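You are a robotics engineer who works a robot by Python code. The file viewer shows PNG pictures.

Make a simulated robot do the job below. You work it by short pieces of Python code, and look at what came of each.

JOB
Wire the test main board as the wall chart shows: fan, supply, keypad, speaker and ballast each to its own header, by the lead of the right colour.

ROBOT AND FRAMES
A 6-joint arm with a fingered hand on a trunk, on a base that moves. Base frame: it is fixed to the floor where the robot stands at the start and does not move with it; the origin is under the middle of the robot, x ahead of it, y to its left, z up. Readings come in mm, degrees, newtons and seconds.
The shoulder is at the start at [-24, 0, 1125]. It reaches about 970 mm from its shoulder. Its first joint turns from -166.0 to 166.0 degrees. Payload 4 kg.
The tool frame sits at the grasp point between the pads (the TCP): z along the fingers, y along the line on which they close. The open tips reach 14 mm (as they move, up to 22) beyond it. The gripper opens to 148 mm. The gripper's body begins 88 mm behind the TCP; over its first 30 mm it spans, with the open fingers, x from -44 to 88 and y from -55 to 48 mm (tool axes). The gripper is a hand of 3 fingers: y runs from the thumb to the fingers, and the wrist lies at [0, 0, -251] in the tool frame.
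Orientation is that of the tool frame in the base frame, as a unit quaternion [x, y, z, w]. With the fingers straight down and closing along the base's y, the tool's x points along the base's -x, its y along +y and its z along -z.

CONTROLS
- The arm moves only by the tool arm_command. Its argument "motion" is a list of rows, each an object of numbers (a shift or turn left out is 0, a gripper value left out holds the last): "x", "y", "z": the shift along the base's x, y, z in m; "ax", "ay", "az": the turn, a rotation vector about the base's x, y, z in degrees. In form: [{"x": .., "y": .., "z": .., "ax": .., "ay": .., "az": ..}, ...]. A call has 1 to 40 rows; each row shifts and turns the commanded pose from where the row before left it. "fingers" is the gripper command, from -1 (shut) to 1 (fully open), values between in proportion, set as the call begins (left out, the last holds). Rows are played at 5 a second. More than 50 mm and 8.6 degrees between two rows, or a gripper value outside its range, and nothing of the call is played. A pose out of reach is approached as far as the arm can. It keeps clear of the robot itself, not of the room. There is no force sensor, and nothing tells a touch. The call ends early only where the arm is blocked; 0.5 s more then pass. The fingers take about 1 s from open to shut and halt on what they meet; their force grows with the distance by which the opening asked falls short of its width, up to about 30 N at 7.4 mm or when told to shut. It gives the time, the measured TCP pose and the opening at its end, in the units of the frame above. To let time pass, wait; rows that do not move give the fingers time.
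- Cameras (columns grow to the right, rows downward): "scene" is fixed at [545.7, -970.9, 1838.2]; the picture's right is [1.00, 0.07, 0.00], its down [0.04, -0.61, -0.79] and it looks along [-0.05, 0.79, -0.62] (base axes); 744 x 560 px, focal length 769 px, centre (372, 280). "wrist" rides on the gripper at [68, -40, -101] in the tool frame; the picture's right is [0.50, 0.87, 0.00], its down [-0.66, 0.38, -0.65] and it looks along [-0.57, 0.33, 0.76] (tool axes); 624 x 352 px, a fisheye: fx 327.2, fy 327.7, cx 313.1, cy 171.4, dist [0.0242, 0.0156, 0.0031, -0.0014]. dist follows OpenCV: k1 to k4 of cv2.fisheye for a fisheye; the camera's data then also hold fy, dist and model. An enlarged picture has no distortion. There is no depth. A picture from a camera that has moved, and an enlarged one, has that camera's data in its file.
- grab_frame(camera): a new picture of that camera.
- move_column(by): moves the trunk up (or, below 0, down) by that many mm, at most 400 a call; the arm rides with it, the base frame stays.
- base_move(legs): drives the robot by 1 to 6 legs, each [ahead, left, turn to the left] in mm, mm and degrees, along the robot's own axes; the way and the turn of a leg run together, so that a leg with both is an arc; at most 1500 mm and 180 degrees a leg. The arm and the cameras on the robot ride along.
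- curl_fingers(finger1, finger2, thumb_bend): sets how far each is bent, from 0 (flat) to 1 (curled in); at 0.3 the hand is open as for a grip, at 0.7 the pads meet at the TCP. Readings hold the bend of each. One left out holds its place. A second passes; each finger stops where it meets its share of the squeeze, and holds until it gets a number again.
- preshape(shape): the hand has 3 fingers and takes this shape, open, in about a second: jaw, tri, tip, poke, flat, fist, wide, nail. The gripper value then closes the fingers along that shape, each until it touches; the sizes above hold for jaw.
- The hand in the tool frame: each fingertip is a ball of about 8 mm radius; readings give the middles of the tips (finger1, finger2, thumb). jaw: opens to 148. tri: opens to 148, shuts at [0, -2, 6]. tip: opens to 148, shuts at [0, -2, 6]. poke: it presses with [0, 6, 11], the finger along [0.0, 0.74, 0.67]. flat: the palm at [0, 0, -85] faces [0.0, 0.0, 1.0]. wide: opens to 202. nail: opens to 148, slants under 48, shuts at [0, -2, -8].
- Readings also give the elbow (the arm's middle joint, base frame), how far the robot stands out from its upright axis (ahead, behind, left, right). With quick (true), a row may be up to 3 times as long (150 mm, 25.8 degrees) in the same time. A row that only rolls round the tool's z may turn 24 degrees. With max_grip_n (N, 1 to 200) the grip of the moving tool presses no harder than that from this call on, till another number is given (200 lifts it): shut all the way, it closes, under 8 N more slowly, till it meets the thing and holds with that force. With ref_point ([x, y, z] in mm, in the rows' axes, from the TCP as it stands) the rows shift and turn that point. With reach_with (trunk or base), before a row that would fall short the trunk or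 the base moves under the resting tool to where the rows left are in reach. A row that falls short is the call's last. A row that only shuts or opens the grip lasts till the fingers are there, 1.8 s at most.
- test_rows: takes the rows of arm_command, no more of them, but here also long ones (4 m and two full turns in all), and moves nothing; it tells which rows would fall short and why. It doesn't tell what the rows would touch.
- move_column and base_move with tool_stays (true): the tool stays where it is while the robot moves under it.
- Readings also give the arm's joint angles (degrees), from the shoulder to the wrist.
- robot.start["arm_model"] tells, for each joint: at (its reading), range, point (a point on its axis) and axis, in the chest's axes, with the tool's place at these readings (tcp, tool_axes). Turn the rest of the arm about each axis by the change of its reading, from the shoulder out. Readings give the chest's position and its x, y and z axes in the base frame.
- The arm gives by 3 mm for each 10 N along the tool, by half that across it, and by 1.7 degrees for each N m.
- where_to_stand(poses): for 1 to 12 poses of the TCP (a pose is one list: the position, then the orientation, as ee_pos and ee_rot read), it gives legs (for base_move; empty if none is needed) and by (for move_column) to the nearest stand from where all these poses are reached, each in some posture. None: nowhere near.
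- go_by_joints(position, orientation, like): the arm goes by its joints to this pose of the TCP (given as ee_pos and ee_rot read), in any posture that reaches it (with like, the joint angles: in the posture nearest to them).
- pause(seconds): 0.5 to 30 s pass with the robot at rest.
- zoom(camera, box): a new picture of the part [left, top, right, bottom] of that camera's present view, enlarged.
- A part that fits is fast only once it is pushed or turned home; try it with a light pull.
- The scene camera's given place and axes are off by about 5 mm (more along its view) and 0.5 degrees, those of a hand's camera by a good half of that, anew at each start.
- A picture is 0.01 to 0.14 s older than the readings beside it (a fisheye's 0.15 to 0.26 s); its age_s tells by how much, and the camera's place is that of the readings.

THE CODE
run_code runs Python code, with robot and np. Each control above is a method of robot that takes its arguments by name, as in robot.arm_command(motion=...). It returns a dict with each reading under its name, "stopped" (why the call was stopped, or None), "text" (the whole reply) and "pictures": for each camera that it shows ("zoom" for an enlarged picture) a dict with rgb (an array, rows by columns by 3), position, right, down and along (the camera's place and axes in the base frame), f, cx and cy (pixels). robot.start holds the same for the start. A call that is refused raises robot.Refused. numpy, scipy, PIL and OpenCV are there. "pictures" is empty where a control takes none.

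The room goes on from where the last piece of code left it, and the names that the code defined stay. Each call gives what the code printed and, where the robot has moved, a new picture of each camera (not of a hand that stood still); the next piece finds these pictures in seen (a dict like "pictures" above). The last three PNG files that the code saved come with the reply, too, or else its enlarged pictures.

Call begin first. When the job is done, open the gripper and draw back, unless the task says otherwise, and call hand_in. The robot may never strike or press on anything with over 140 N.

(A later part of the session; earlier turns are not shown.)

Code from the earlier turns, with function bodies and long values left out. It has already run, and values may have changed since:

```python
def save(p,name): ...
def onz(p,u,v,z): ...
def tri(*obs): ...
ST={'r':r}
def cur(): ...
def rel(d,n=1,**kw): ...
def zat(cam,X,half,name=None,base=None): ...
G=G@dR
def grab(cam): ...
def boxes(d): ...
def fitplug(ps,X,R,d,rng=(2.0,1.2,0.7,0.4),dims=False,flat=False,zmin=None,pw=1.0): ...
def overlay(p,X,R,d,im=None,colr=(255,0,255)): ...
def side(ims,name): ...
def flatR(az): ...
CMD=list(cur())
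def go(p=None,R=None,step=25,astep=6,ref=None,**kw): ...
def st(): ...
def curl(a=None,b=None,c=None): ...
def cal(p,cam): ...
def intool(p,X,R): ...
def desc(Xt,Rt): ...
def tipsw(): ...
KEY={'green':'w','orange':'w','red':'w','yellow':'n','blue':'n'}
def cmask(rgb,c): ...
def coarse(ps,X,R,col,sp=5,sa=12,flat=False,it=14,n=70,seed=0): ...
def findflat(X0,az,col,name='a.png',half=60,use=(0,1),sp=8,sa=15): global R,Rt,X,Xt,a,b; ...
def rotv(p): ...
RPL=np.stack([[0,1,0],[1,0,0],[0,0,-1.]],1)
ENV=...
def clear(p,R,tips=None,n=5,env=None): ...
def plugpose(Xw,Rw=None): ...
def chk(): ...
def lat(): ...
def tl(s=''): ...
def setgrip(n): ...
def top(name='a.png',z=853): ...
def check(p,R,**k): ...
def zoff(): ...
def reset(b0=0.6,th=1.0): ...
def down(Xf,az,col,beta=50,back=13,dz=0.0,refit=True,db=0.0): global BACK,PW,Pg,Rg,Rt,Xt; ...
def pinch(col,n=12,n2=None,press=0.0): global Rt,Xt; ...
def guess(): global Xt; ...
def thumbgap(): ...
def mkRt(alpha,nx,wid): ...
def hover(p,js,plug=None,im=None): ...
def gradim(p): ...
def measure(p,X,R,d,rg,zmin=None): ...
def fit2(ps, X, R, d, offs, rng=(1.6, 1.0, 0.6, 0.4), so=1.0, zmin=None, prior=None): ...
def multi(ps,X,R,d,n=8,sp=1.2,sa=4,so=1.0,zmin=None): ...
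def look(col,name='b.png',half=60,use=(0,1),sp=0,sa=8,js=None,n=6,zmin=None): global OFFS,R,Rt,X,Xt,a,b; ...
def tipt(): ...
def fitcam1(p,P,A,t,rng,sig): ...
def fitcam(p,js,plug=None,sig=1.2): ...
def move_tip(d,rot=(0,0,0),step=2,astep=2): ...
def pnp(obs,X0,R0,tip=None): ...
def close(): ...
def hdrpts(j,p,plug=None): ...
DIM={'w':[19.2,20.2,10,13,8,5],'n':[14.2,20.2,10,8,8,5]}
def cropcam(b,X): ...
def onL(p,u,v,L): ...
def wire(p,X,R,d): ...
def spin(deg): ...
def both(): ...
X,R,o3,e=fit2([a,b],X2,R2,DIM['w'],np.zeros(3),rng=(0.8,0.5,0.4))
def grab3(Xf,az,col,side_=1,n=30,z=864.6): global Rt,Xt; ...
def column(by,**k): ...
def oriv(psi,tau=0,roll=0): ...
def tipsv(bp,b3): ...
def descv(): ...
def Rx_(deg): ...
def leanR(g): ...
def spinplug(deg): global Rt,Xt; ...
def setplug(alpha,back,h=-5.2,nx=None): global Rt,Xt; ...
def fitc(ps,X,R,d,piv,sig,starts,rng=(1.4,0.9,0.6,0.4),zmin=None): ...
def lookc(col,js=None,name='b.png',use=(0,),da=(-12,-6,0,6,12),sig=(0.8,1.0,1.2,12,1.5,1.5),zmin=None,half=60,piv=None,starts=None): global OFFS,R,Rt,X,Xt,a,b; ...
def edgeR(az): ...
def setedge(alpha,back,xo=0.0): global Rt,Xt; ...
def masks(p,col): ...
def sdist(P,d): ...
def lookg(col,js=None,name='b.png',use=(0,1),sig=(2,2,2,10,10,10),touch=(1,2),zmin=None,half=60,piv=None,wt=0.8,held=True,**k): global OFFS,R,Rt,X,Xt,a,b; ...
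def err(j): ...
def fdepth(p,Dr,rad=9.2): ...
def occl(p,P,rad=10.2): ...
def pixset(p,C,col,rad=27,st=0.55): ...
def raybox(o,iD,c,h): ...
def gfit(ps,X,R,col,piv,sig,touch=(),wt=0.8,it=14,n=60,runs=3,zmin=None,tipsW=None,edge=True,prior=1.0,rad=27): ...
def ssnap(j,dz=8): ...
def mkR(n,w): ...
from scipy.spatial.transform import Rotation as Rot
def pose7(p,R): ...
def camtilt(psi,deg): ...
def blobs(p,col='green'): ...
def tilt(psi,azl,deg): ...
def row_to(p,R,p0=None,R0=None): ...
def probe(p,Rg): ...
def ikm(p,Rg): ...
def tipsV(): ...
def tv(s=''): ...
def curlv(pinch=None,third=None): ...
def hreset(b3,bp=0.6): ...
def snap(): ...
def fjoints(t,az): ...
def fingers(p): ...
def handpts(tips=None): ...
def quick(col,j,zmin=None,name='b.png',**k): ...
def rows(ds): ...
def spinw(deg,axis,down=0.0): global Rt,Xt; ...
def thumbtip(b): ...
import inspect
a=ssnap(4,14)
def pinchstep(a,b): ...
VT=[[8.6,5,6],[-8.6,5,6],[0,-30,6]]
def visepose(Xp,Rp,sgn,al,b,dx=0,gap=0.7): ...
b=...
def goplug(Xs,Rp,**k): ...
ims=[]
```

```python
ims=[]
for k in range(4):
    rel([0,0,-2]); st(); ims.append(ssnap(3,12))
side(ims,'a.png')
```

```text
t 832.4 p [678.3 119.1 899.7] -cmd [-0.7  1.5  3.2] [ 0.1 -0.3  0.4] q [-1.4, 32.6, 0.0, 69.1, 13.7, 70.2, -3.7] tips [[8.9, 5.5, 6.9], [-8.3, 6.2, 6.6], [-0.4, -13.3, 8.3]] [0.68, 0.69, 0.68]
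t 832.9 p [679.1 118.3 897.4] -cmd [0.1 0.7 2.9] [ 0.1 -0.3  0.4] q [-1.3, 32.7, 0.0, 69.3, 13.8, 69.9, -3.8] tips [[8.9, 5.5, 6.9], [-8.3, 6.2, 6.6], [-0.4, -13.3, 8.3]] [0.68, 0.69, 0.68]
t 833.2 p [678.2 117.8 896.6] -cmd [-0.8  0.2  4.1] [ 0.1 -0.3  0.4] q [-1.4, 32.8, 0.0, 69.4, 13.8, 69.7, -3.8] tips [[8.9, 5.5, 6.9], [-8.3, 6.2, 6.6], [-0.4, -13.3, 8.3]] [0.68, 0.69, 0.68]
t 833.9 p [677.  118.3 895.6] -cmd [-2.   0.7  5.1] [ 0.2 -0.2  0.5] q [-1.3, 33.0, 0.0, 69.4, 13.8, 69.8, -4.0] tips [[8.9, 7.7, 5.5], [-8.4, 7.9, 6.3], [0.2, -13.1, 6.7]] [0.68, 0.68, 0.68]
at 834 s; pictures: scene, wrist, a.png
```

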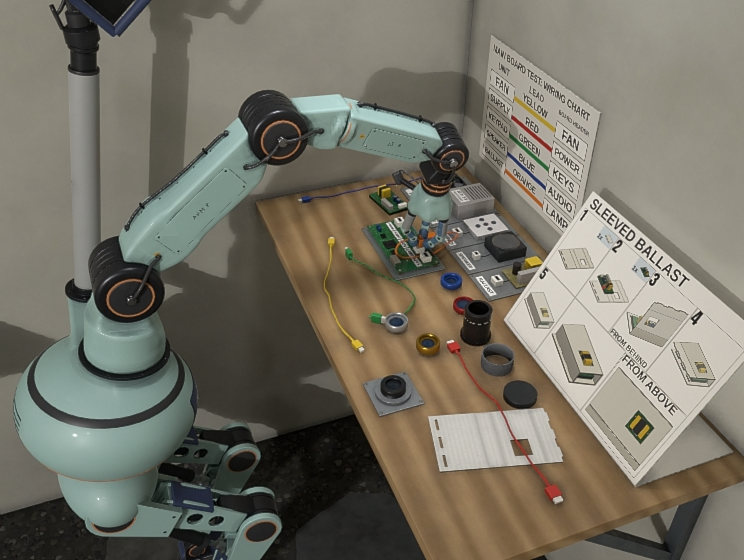

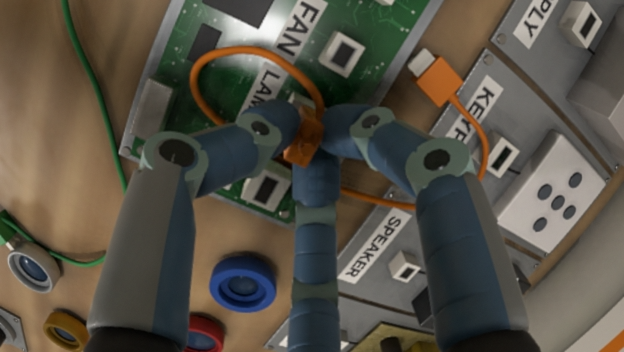

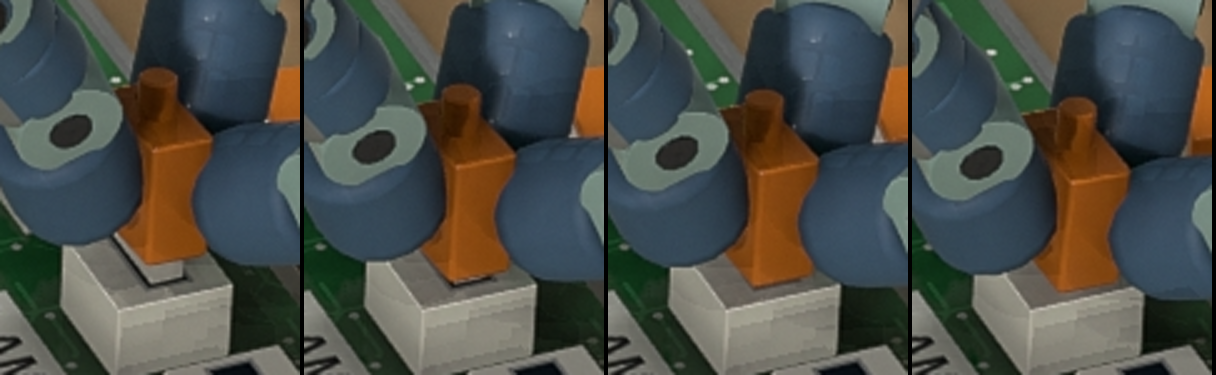

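```python
ims=[]
rel([0,0,-2]); st(); ims.append(ssnap(3,12))
rel([0,0,-1.5]); st(); ims.append(ssnap(3,12))
rel([0,0,6],2); st(); ims.append(ssnap(3,12))
rel([0,0,2]); st(); ims.append(ssnap(3,12))
side(ims,'a.png')
```

```text
t 834.6 p [677.  118.3 895.2] -cmd [-2.   0.7  6.7] [ 0.2 -0.2  0.5] q [-1.3, 32.9, 0.0, 69.6, 13.9, 69.6, -4.1] tips [[8.9, 7.7, 5.5], [-8.2, 8.2, 7.1], [0.2, -13.1, 6.7]] [0.68, 0.68, 0.68]
t 835.0 p [677.1 118.1 893.4] -cmd [-2.   0.6  6.4] [ 0.2 -0.2  0.5] q [-1.3, 33.0, 0.0, 69.6, 14.0, 69.5, -4.2] tips [[8.2, 7.3, 7.0], [-8.9, 7.0, 4.7], [0.2, -13.1, 6.7]] [0.68, 0.69, 0.68]
t 835.6 p [676.9 118.8 893.1] -cmd [-2.1  1.2  0.1] [ 0.2 -0.2  0.4] q [-1.3, 32.9, 0.0, 69.6, 13.8, 69.6, -4.0] tips [[9.4, 5.5, 6.7], [-9.4, 5.8, 6.1], [-0.1, -14.1, 7.2]] [0.68, 0.68, 0.68]
t 836.0 p [676.9 118.9 893.4] -cmd [-2.2  1.3 -1.6] [ 0.1 -0.3  0.4] q [-1.3, 32.8, 0.0, 69.6, 13.8, 69.6, -3.9] tips [[9.0, 6.5, 7.3], [-9.4, 5.8, 6.1], [-0.1, -14.1, 7.2]] [0.68, 0.68, 0.68]
at 836 s; pictures: scene, wrist, a.png
```

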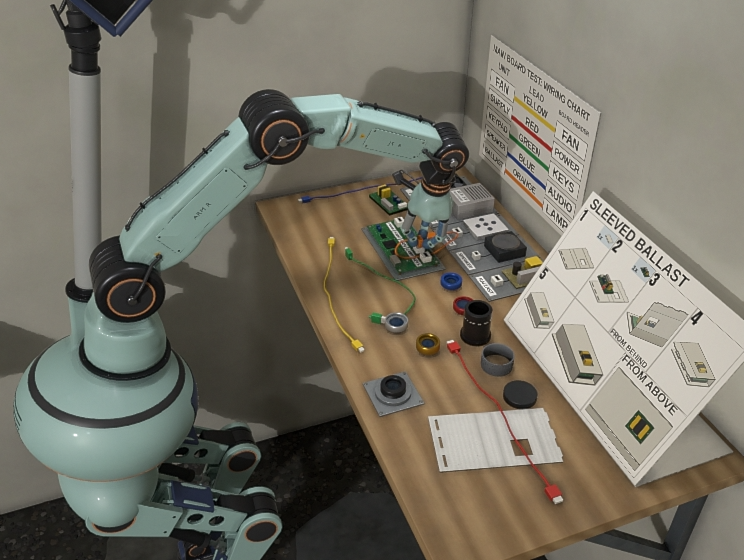

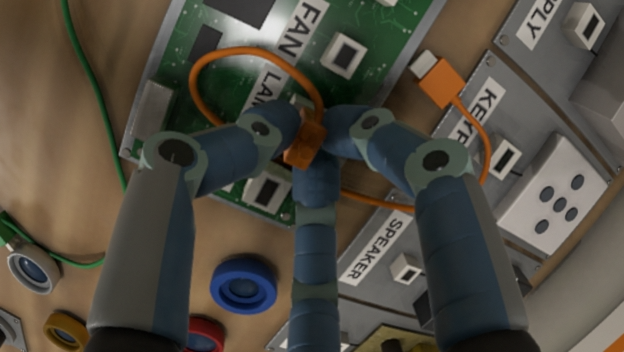

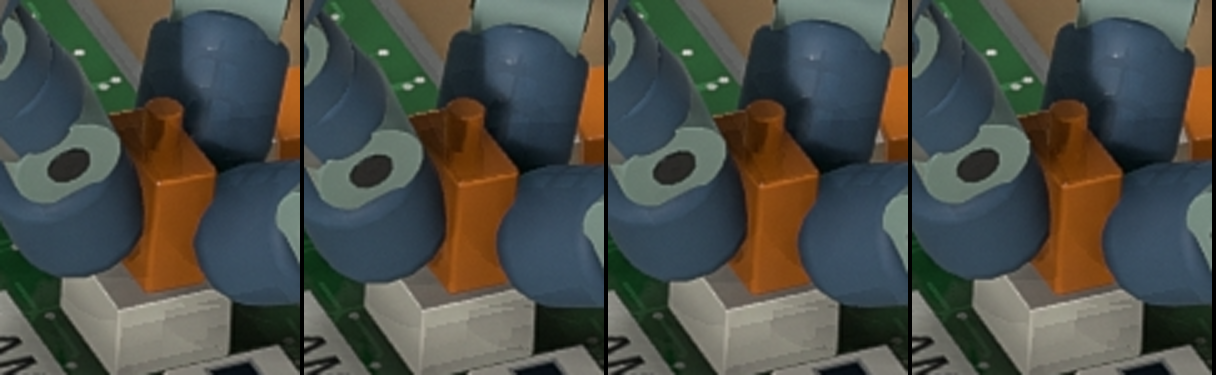

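```python
rel([0,0,-2.5]); curl(0.67,0.67,0.6); rel([1,0,35],4)
p,Rh=cur(); Xt=(G[3]-p)@Rh; Rt=Rh.T@RPL
lookg('orange',js=[3],sig=(1,1,1,3,3,3),runs=2,held=False)
```

```text
camfix [-0.2  0.4 -2.8] 46.9
gfit [(331.0, 0.0, 0.0), (330.1, 0.1, 0.2)] (534.1, 503.2, array([91.2, 91. ]))
plug [672.4 119.1 877. ] nose [0.018, -0.016, -1.0] wid [-0.005, 1.0, -0.016] offs [ 0.4 -0.2 -0. ]
alpha -4.1 nx -14.0 tips in plug [[11.6, 14.7, -44.5], [-10.9, 14.8, -38.3], [0.8, -19.4, -43.2]]
tip-slot [-0.   0.2 -8.3] shoulder [-0.2  0.3 -0.3] rot err [-0.9 -1.   0.3]
at 839 s; pictures: scene, wrist, b.png
```

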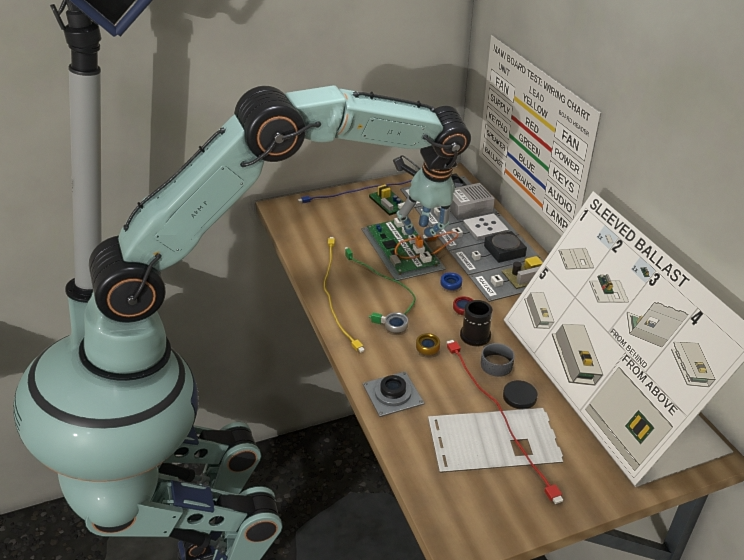

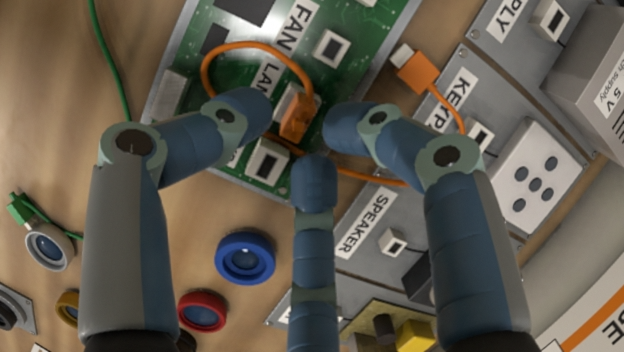

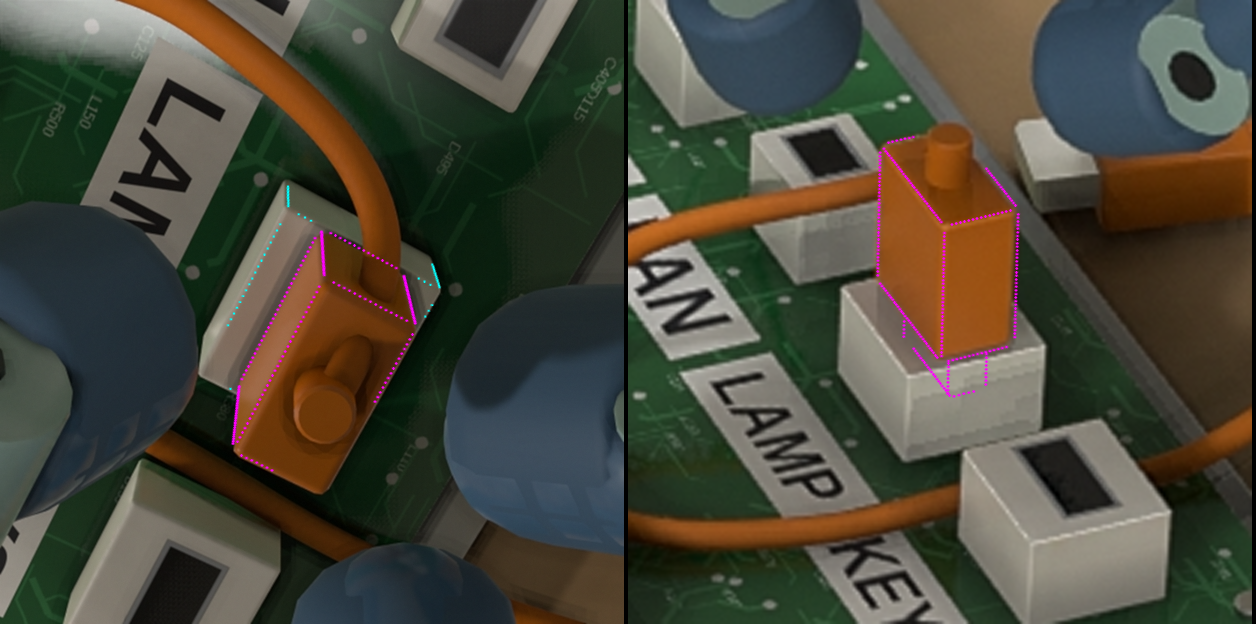

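```python
print(ST['r']['text'])
rel([0,0,40],2)
go([590,90,950],RPL,step=20)
w=grab('wrist'); save(w,'w.png')
z1=zat('wrist',[607,90,870],45,'a.png'); z2=zat('scene',[607,90,870],35,'b.png')
```

```text
t: 838.8
ee_pos: [565.7, 395.7, 927.8]
ee_rot: [0.536, 0.836, 0.041, -0.11]
gripper_width: 20.5
shape: fingers
bend: [0.67, 0.67, 0.6]
fingertips: [[11.2, 6.6, 5.5], [-12.1, 7.3, 6.0], [-0.4, -27.3, 6.4]]
joint angles: [-1.4, 31.4, 0.0, 66.7, 13.4, 73.7, -2.8]
elbow: [297.6, 201.5, 1248.1]
joints allow a turn about the tool's z of: [170.0, -170.0]
trunk travel left (down, up): [-150.0, 167.0]
robot x, y, heading: [76.7, 95.5, 24.7]
stands out: [625.0, 316.0, 337.0, 260.0]
chest position: [16.2, 64.9, 1007.5]
chest axes: [[0.8913, 0.409, -0.1959], [-0.417, 0.9089, 0.0], [0.1781, 0.0817, 0.9806]]
at 841 s; pictures: scene, wrist, w.png, a.png, b.png
```

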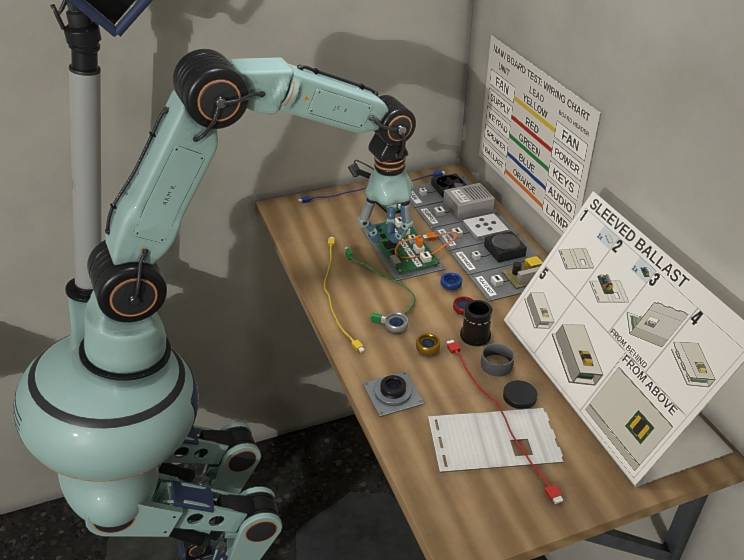

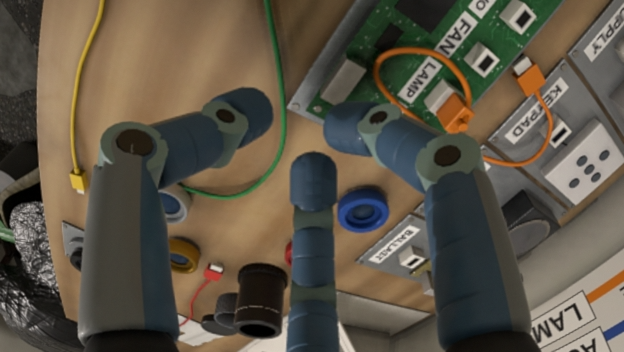

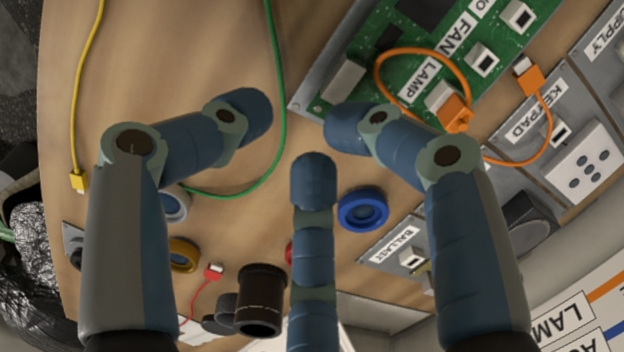

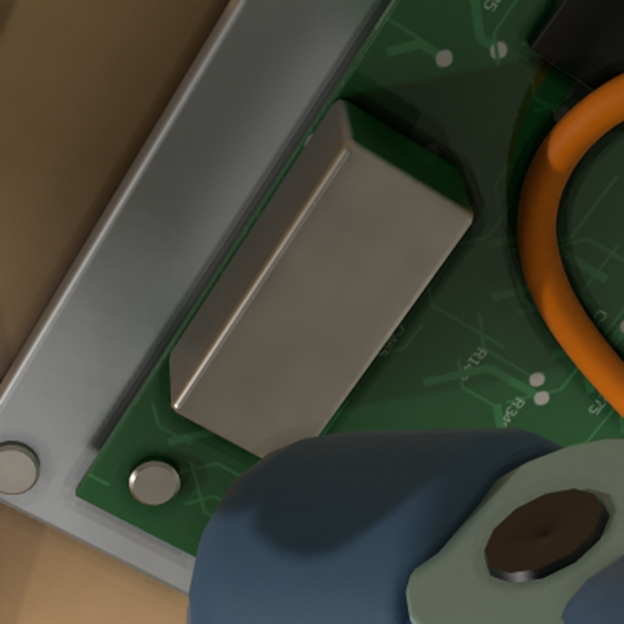

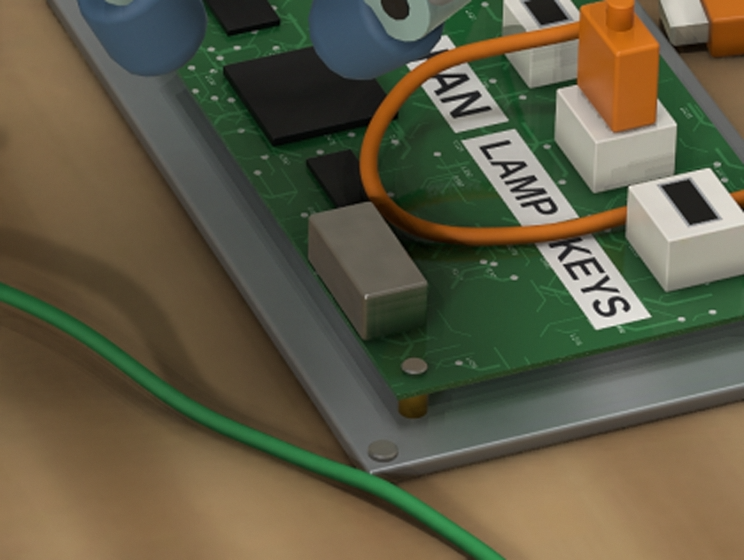

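```python
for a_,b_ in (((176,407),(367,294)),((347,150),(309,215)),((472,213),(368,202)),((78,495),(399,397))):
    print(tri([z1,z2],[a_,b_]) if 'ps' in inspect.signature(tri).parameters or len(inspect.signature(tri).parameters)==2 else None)
```

```text
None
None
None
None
at 841 s; pictures: none, as the robot has not moved
```

```python
for a_,b_ in (((176,407),(367,294)),((347,150),(309,215)),((472,213),(368,202)),((78,495),(399,397)),((155,482),(414,366))):
    print(tri((z1,*a_),(z2,*b_)))
print(onz(z2,426,284,872))
go([545,150,925],RPL,step=20)
Xw=np.array([538,172,859.6]); Rw=edgeR(100)
p,Rh=cur(); Xt=(Xw-p)@Rh; Rt=Rh.T@Rw
lookg('green',sig=(0.7,6,6,15,3,3),runs=4,held=False)
```

```text
(array([600.5,  79. , 875.3]), array([0.8, 0.8]))
(array([600.1, 107.5, 875.6]), array([0.4, 0.4]))
(array([613.1, 108.2, 874.9]), array([0.5, 0.5]))
(array([600.1,  60.1, 863.4]), array([0.6, 0.6]))
(array([605.8,  66.2, 865.2]), array([0.6, 0.6]))
[615.5  82.3 872. ]
gfit [(401.8, 0.0, 0.0), (401.7, 0.1, 0.2), (401.2, 0.1, 0.8), (400.8, 0.2, 1.3)] (629.5, 623.8, array([119.9,  95. ]))
plug [527.  175.3 859.3] nose [-0.038, 0.999, 0.002] wid [-0.002, -0.002, 1.0] offs [ 0.6 -0.1  0.1]
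alpha 93.0 nx 88.2 tips in plug [[59.5, 23.5, -14.5], [59.1, 23.4, -37.8], [58.7, -10.8, -25.0]]
at 842 s; pictures: scene, wrist, b.png
```

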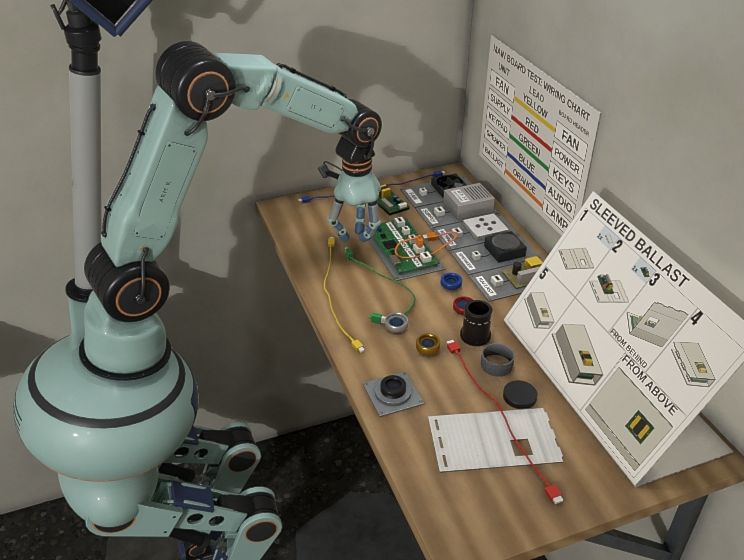

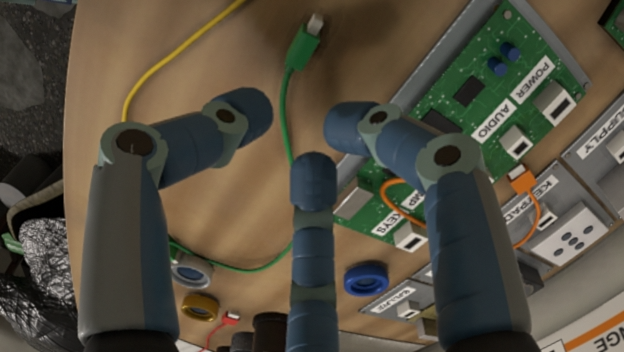

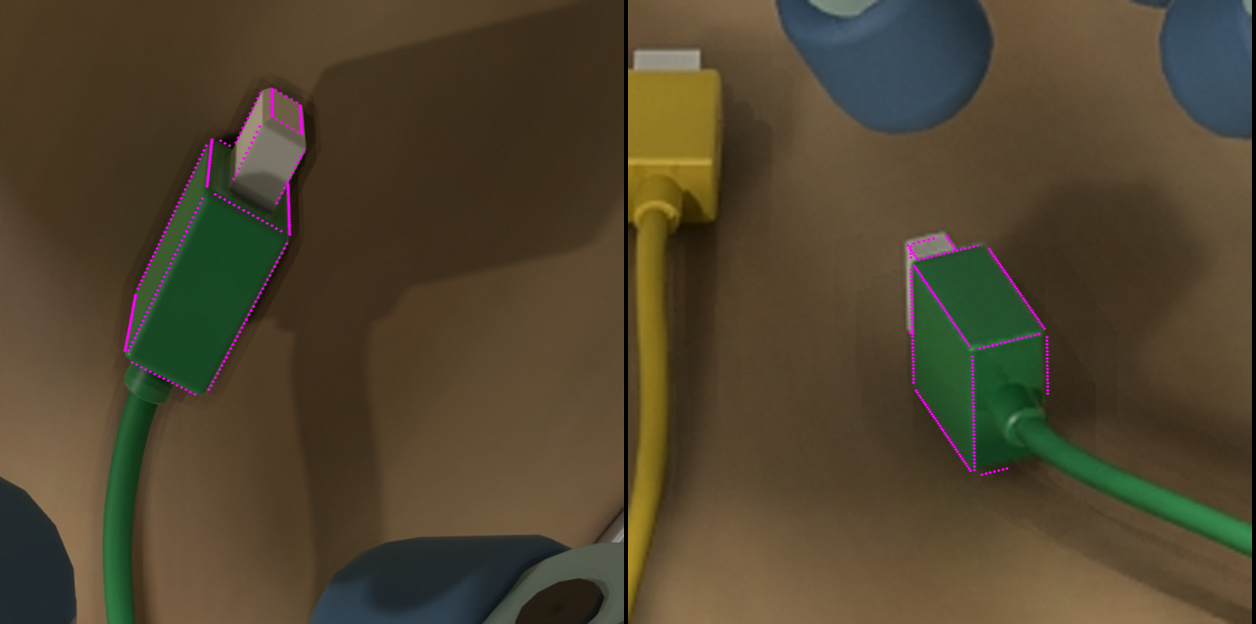

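```python
ENV['usb']=(600.3,613.3,79,108,875.2); ENV['pcb']=(600,698,60,250,863); ENV['base']=(588,708,50,260,853)
ENV['p3']=(G[3][0]-5,G[3][0]+5,G[3][1]-9.6,G[3][1]+9.6,898)
DN=np.array([0,0,-1.])
def dirs(az): a=np.array([np.cos(np.radians(az)),np.sin(np.radians(az)),0]); return a,np.array([-a[1],a[0],0])
def handR(az,tau=0):
    a,l=dirs(az); c,s=np.cos(np.radians(tau)),np.sin(np.radians(tau)); return np.stack([-a*c-DN*s,l,DN*c-a*s],1)
def plugR(az,th=0):
    a,l=dirs(az); c,s=np.cos(np.radians(th)),np.sin(np.radians(th)); return np.stack([DN*c-a*s,l,a*c+DN*s],1)
def yawto(p,Rn,q7t=None,step=25):
    """go to pose, turning about the vertical the way that keeps joint 7 in range"""
    qs=ikm(np.array(p,float),Rn); assert qs,'no ik'
    q7=ST['r']['joint angles'][6]; qt=min(qs,key=lambda q:abs(q[4])+0.01*abs(q[6]-q7))
    d=qt[6]-q7
    if abs(d)>120:
        Rm=Rot.from_rotvec([0,0,np.radians(-d/2)]).as_matrix()@CMD[1]
        go((CMD[0]+p)/2,Rm,step=step,astep=8)
    go(p,Rn,step=step,astep=8)
def setw(Xw,Rw):
    global Xt,Rt
    p,Rh=cur(); Xt=(np.array(Xw,float)-p)@Rh; Rt=Rh.T@Rw
XG=X.copy(); azg=92.2; BK=12.5
Rg=handR(azg); a_,l_=dirs(azg)
pg=XG-BK*a_+l_*8.7; pg[2]=859.8+6
print(ikm(pg,Rg),clear(pg,Rg,tips=VT))
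for az in (75,80,90):
  for tau,th in ((58,58),(30,74),(0,90)):
    Pw=np.array([602,79,872.])-plugR(az,th)@[-6.5,0,BK+8]; Rh=handR(az,tau); p=Pw-Rh@[0,-6,6.5]
    print(az,tau,ikm(p,Rh),clear(p,Rh,tips=[[9,6,6],[-9,6,6],[0,-15,6]],n=3))
curl(0.69,0.69,0.59)
yawto(pg+[0,0,45]+l_*3,Rg); st()
```

```text
[[-15.0, 13.0, 0.0, 110.0, -4.0, 46.0, -165.0]] [('f1.0', 'table', 1.3), ('f2.0', 'table', 1.3), ('f3.0', 'table', 1.3), ('f1.1', 'table', 12.6), ('f2.1', 'table', 12.6)]
75 58 [[-22.0, 42.0, 0.0, 75.0, -46.0, 97.0, -128.0]] [('f2.0', 'usb', 4.8), ('f2.1', 'usb', 5.3), ('f2.1', 'pcb', 7.9)]
75 30 [[-16.0, 28.0, 0.0, 85.0, -30.0, 75.0, -137.0]] [('f2.0', 'usb', 6.7), ('f2.1', 'usb', 9.7), ('f3.0', 'usb', 11.8)]
75 0 [[-3.0, 18.0, 0.0, 95.0, -1.0, 56.0, -162.0]] [('f3.0', 'usb', 11.3), ('f2.0', 'usb', 11.6), ('f1.0', 'usb', 17.0)]
80 58 [[-23.0, 40.0, 0.0, 79.0, -49.0, 93.0, -129.0]] [('f2.0', 'usb', 4.8), ('f2.1', 'usb', 6.9), ('f2.1', 'pcb', 8.9)]
80 30 [[-16.0, 26.0, 0.0, 87.0, -31.0, 73.0, -140.0]] [('f2.0', 'usb', 6.8), ('f2.1', 'usb', 11.1), ('f3.0', 'usb', 11.5)]
80 0 [[-3.0, 18.0, 0.0, 95.0, -1.0, 56.0, -167.0]] [('f3.0', 'usb', 11.0), ('f2.0', 'usb', 11.8), ('f1.0', 'usb', 17.1)]
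90 58 [[-25.0, 36.0, 0.0, 88.0, -55.0, 86.0, -130.0]] [('f2.0', 'usb', 4.9), ('f2.1', 'usb', 8.8), ('f3.0', 'usb', 9.0)]
90 30 [[-17.0, 24.0, 0.0, 92.0, -35.0, 67.0, -146.0]] [('f2.0', 'usb', 6.8), ('f3.0', 'usb', 10.6), ('f2.1', 'usb', 13.6)]
90 0 [] [('f3.0', 'usb', 10.4), ('f2.0', 'usb', 12.1), ('f1.0', 'usb', 17.3)]
t 849.0 p [516.4 164.2 911.2] -cmd [0.6 1.9 0.4] [0.  0.2 0.7] q [-15.9, 8.8, 0.0, 107.6, -3.8, 52.9, -165.3] tips [[7.5, 5.0, 6.5], [-9.0, 4.7, 5.8], [0.0, -27.8, 5.6]] [0.69, 0.69, 0.59]
at 849 s; pictures: scene, wrist
```

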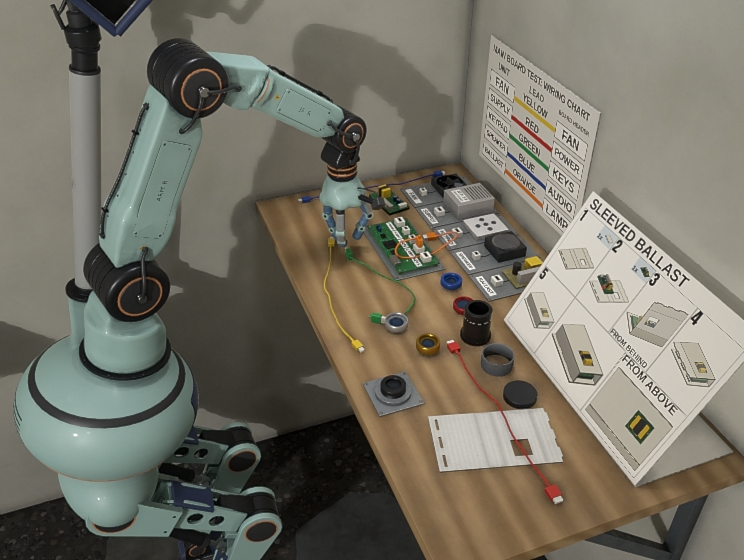

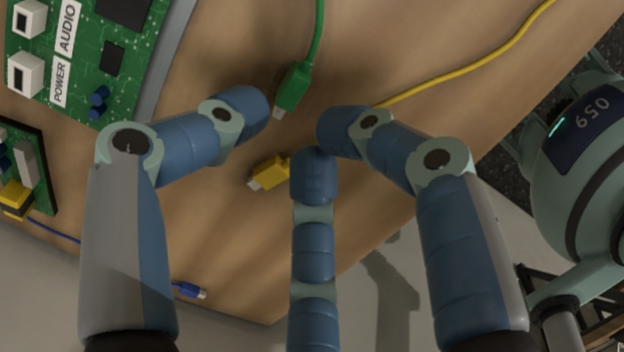

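```python
go(pg+[0,0,16]+l_*2.5,Rg,step=8)
setw(XG,plugR(azg)); lookg('green',sig=(0.7,1.5,1.5,3,2,2),runs=2,held=False,name='a.png')
want=np.array([-BK,-8.9,6.3]); d=CMD[1]@(Xt-want); print('d',d)
go(CMD[0]+d+l_*2,None,step=4); go(CMD[0]-l_*2,None); st()
setgrip(8); curl(None,None,0.75); st()
rel([0,0,20],3)
Xt=want+[0,2,0]
lookg('green',sig=(1.2,1.2,1.2,3,3,3),runs=2)
```

```text
gfit [(262.0, 0.0, 0.0), (253.0, 0.3, 0.9)] (463.6, 454.6, array([67.5, 59.3]))
plug [529.9 176.6 856.5] nose [-0.028, 1.0, -0.008] wid [-0.009, -0.008, -1.0] offs [-1.2  1.1  0.8]
alpha 62.6 nx -88.8 tips in plug [[-17.7, 18.7, -18.6], [-18.6, 18.7, -2.1], [-18.9, -14.0, -10.4]]
d [  5.1  -1.8 -18.2]
t 852.1 p [521.  163.  864.5] -cmd [-0.4  2.4  0.9] [0.1 0.1 0.5] q [-15.2, 13.2, 0.0, 109.5, -3.8, 46.5, -165.6] tips [[8.5, 5.2, 6.6], [-8.7, 6.1, 5.2], [-0.5, -28.0, 5.2]] [0.69, 0.69, 0.58]
t 853.8 p [523.  162.7 866.3] -cmd [1.5 2.1 2.7] [ 0.1 -0.3  0.5] q [-15.2, 13.0, 0.0, 109.6, -4.1, 46.2, -165.4] tips [[7.9, 5.3, 6.2], [-8.9, 5.0, 6.6], [-0.3, -25.6, 6.9]] [0.69, 0.69, 0.62]
gfit [(95.4, 0.0, 0.0), (94.5, 2.5, 6.3)] (184.1, 184.7, array([ 5. , 35.9]))
plug [530.3 173.7 861.7] nose [-0.046, 0.988, -0.147] wid [-0.154, -0.152, -0.976] offs [-0.  -0.2 -0.3]
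alpha -0.5 nx -81.5 tips in plug [[-10.0, 16.6, -21.8], [-12.1, 16.6, -5.1], [-14.7, -12.1, -13.6]]
at 855 s; pictures: scene, wrist, a.png, b.png
```

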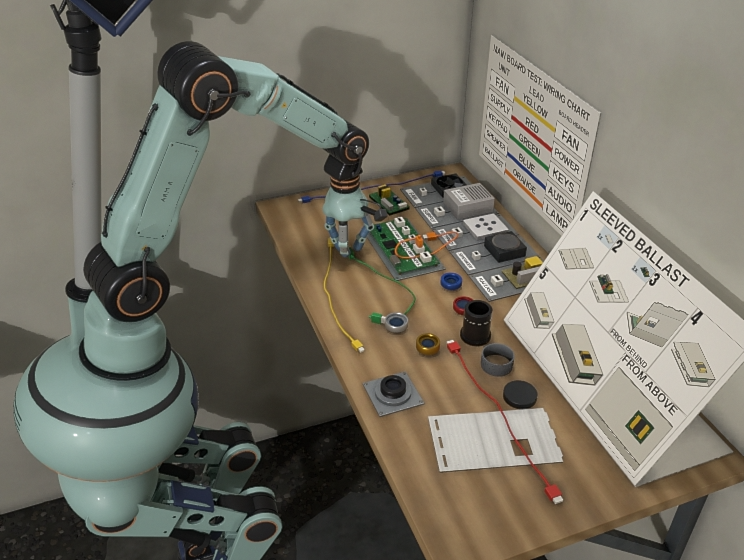

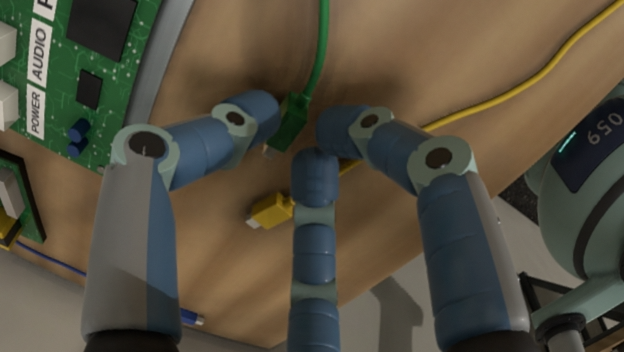

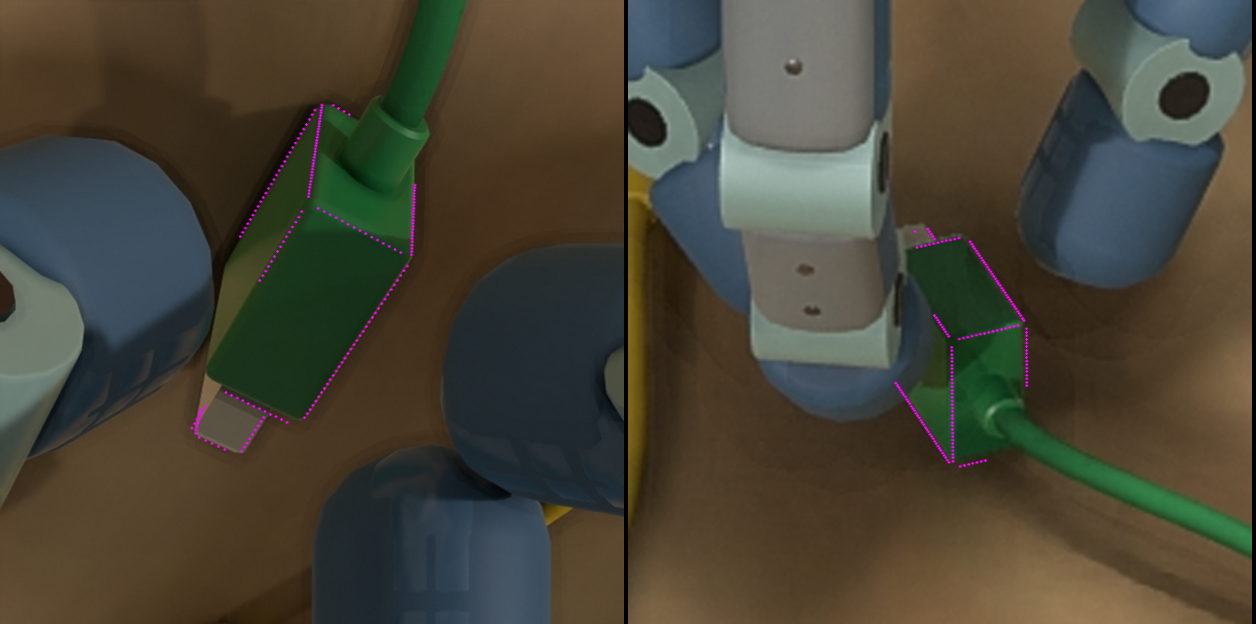

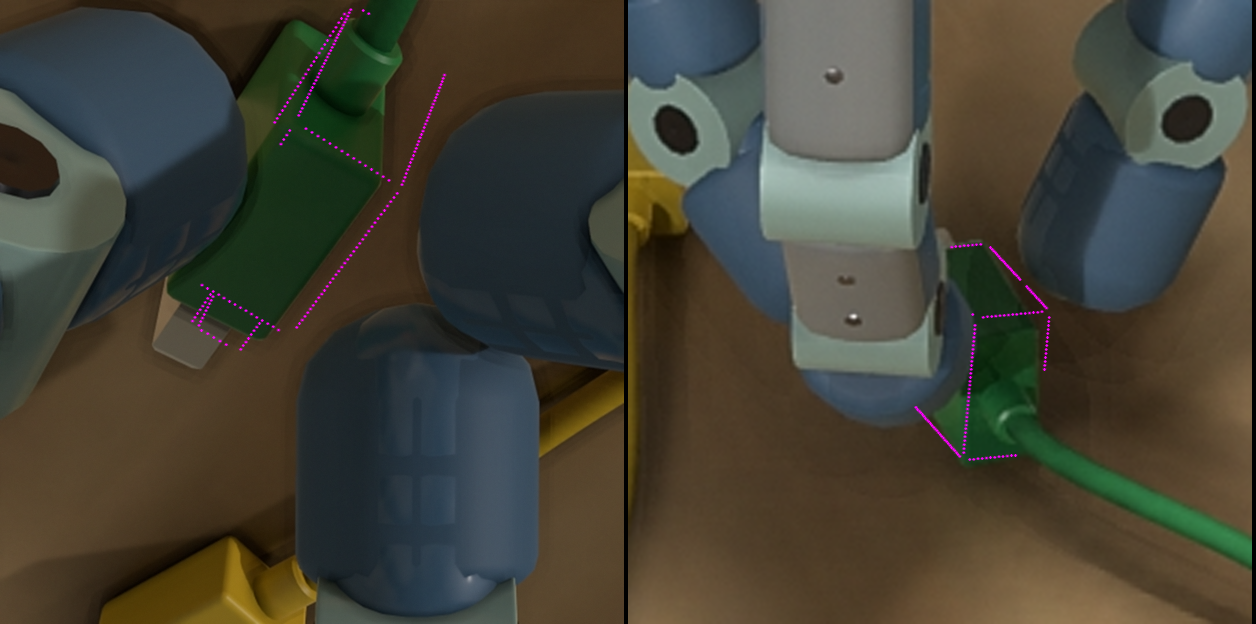

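```python
src=inspect.getsource(fitplug).replace('def fitplug(','def fitplanar(').replace("X=np.array(X,float); d=np.array(d,float)","X=np.array(X,float); d=np.array(d,float); Z0=X[2]; up0=R[2].copy()").replace("np.array([(X2[2]-ZT-5)/0.1,R2[2,0]/0.005,R2[2,2]/0.01])","np.r_[[(X2[2]-Z0)/0.2]*20,np.tile((R2[2]-up0)/0.01,10)]")
exec(src)
def lying(col,X0,az,edge,name='a.png',use=(0,),sp=3,sa=8,half=60,z0=850):
    global a,b,X,R,Xt,Rt
    d=DIM[KEY[col]]; X0=np.array([X0[0],X0[1],z0+(d[0]/2 if edge else 5.0)]); R0=plugR(az) if edge else flatR(az)
    a=zat('wrist',X0-7*R0[:,2],half); b=zat('scene',X0,62); ps=[(a,b)[i] for i in use]
    X0,R0=coarse(ps,X0,R0,col,sp,sa,flat=True,it=10)
    X,R,d,e=fitplanar(ps,X0,R0,d,rng=(1.2,0.7,0.4),flat=True); az=np.degrees(np.arctan2(R[1,2],R[0,2]))
    Xt,Rt=intool(a,X,R); print('lying',X,'az',round(az,1),e,'in tool',Xt,'tool-cmd',a['tool'][0]-CMD[0])
    side([overlay(a,X,R,d),overlay(b,X,R,d)[:,60:684]],name); return X.copy(),az
print(DIM)
curl(None,None,0.59)
XG,azg=lying('green',XG,92,True)
```

```text
{'w': [19.2, 20.2, 10, 13, 8, 5], 'n': [14.2, 20.2, 10, 8, 8, 5]}
lying [533.2 176.8 859.6] az 91.3 (147, 0.033) in tool [-14.9 -12.4  23.5] tool-cmd [ 0.1  0.8 -0.5]
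at 856 s; pictures: scene, wrist, a.png
```

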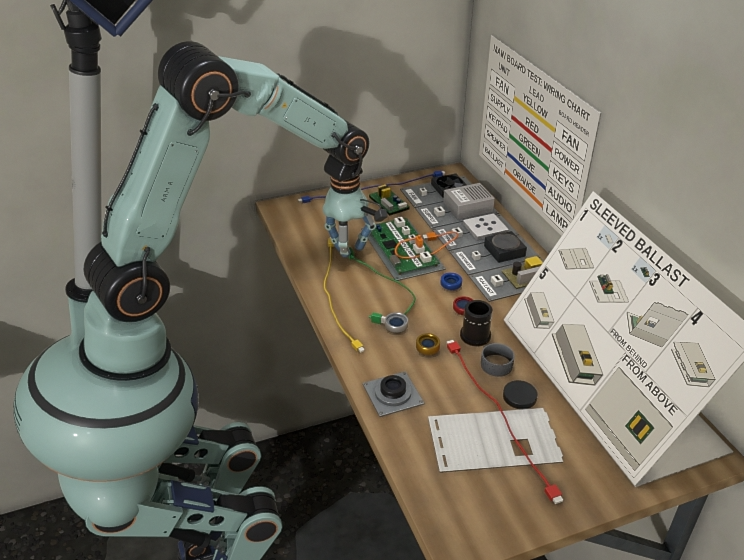

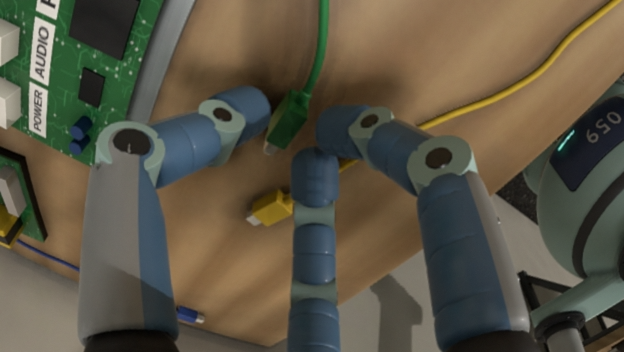

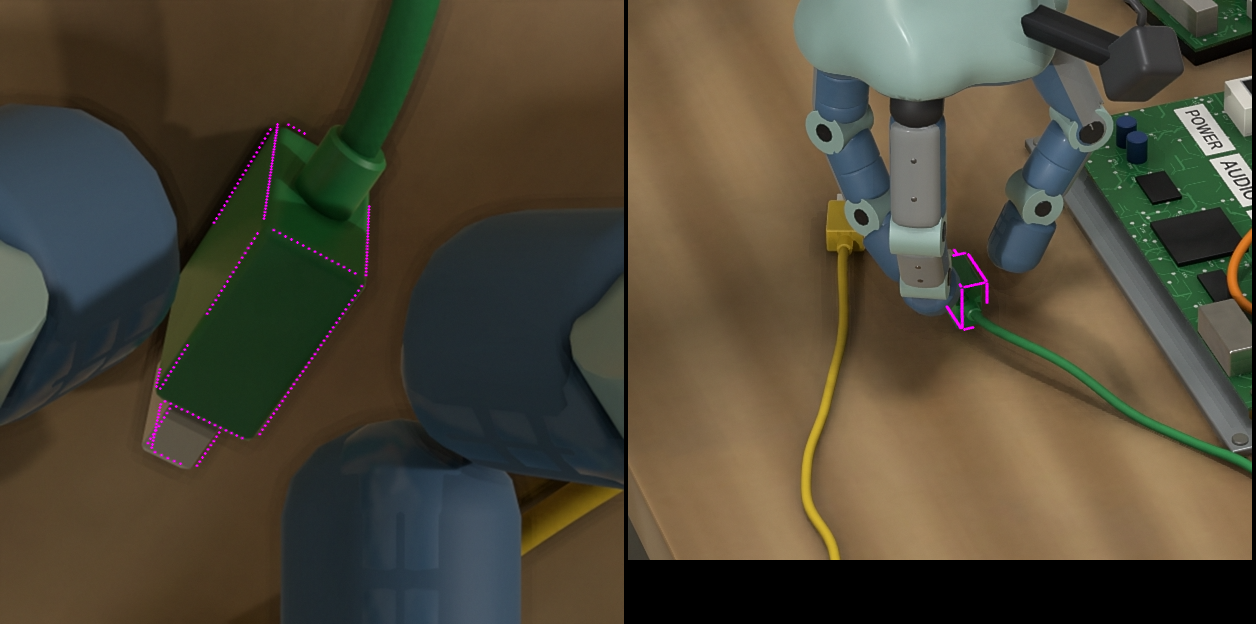

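```python
def vpick(zt=867.3,bk=12.5,gap=0.5,n=8):
    """from a hover with Xt measured: come down beside the on-edge plug and close the thumb"""
    global Xt,Rt
    Rh=CMD[1]; want=np.array([-bk,-8-gap,0]); d=Rh@np.r_[(Xt-want)[:2],0]; p=CMD[0]+d; p[2]=zt; l=Rh[:,1]
    go(p+l*2.5+[0,0,3],None,step=5); o=zoff(); go(p-[0,0,0.5*o],None,step=2)
    setgrip(n); curl(None,None,0.75); st()
    Xt=np.array([-bk,-6.8,zt-X[2]]); Rt=handR(0).T@plugR(0)
vpick()
rel([0,0,20],3)
lookg('green',sig=(1.2,1.2,1.2,3,3,3),runs=2); print(Xt)
```

```text
t 859.1 p [524.1 164.7 865.9] -cmd [-1.1  1.6 -1.1] [0.1 0.1 0.5] q [-15.4, 13.5, 0.0, 108.6, -3.9, 47.1, -165.3] tips [[9.2, 5.8, 5.7], [-8.7, 6.5, 6.0], [0.0, -16.8, 6.6]] [0.69, 0.69, 0.66]
gfit [(160.3, 0.0, 0.0), (158.4, 0.1, 0.5)] (298.0, 297.0, array([53.8, 18.7]))
plug [533.7 179.6 878.5] nose [0.046, 0.995, 0.092] wid [-0.054, 0.095, -0.994] offs [-0.7  0.2 -0. ]
alpha 135.6 nx -82.6 tips in plug [[-4.3, 11.6, -23.7], [-2.8, 11.2, -7.1], [-3.2, -9.9, -14.5]]
[-14.9  -9.5   8.5]
at 860 s; pictures: scene, wrist, b.png
```

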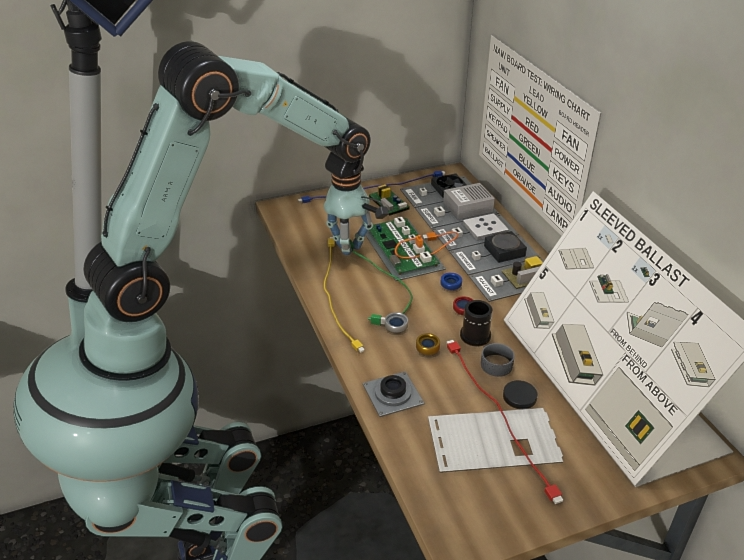

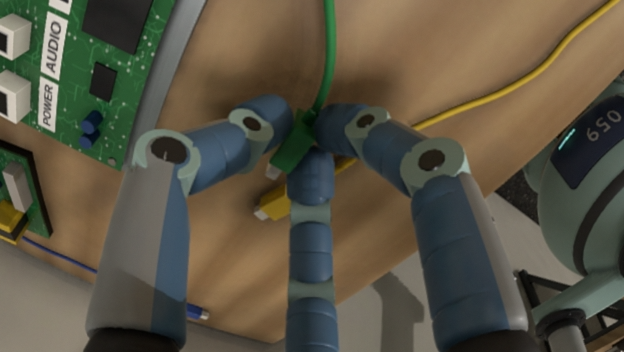

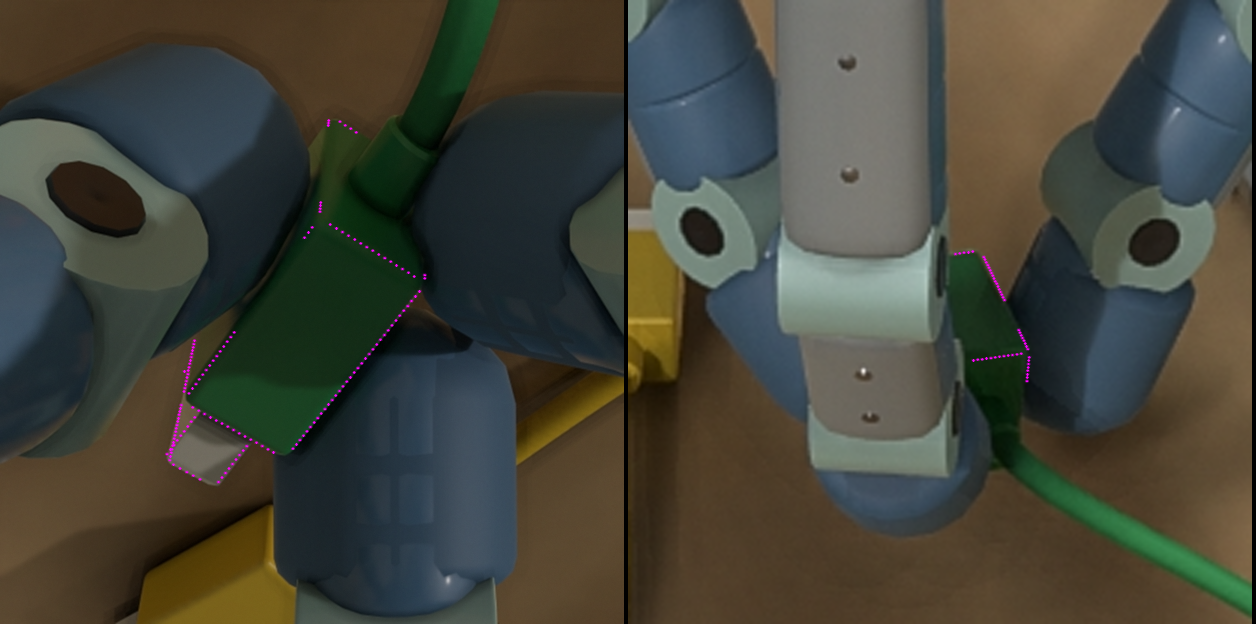

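```python
AZF=78; KF=np.array([602.6,79,872.2])
def pivinfo(col):
    tw=DIM[KEY[col]][3]; t=(tipsV()[2]-Xt)@Rt; Pp=np.array([t[0],0,t[2]]); Pt=Xt+Rt@Pp
    n=Rt[:,2]; al=np.degrees(np.arctan2(-n[0],n[2]))
    return Pt,np.array([-tw/2,0,8.])-Pp,al
def pivpose(Pt,v,tau,th,pre=0,K=None):
    K=KF if K is None else K
    Pw=K-plugR(AZF,th)@v+dirs(AZF)[0]*pre; Rh=handR(AZF,tau); return Pw-Rh@Pt,Rh
Pt,v,al=pivinfo('green'); print(Pt,v,al)
tau0=60; th0=tau0+90-al
p1,R1=pivpose(Pt,v,tau0,th0,-6)
print(ikm(p1,R1),clear(p1,R1))
rel([0,0,35],3)
go(p1+[-8,0,35],R1,step=12,astep=5)
go(p1,R1,step=6); st()
lookg('green',sig=(1,1,1,3,3,3),runs=2); print('corner',X+R@[-6.5,0,8],pivinfo('green'))
```

```text
[-0.2 -8.3  6.6] [-3.3  0.  22.5] 95.30745396594088
[[-23.0, 41.0, 0.0, 78.0, -49.0, 95.0, -128.0]] [('f2.0', 'usb', 5.7), ('f2.1', 'usb', 5.9), ('f2.1', 'pcb', 9.0), ('f2.0', 'pcb', 10.8), ('f2.1', 'base', 10.8)]
t 866.1 p [590.7  67.1 892.2] -cmd [-0.5  2.   0. ] [0.3 0.5 0.2] q [-22.8, 40.7, 0.0, 77.6, -49.0, 95.6, -129.0] tips [[9.1, 3.5, 7.3], [-8.6, 2.2, 5.7], [0.6, -18.2, 7.2]] [0.69, 0.69, 0.67]
gfit [(226.8, 0.0, 0.0), (225.1, 0.1, 0.2)] (424.9, 414.4, array([61.8, 41.2]))
plug [599.6  64.8 875.3] nose [0.201, 0.531, -0.823] wid [-0.299, -0.767, -0.568] offs [-0.4  0.4  0.2]
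alpha 127.5 nx -83.2 tips in plug [[-1.0, 10.7, -24.9], [-1.2, 11.1, -7.1], [-3.2, -10.0, -14.4]]
corner [603.2  74.  872.4] (array([-0.2, -8.3,  5.8]), array([-3.3,  0. , 22.4]), np.float64(94.15369032946599))
at 866 s; pictures: scene, wrist, b.png
```

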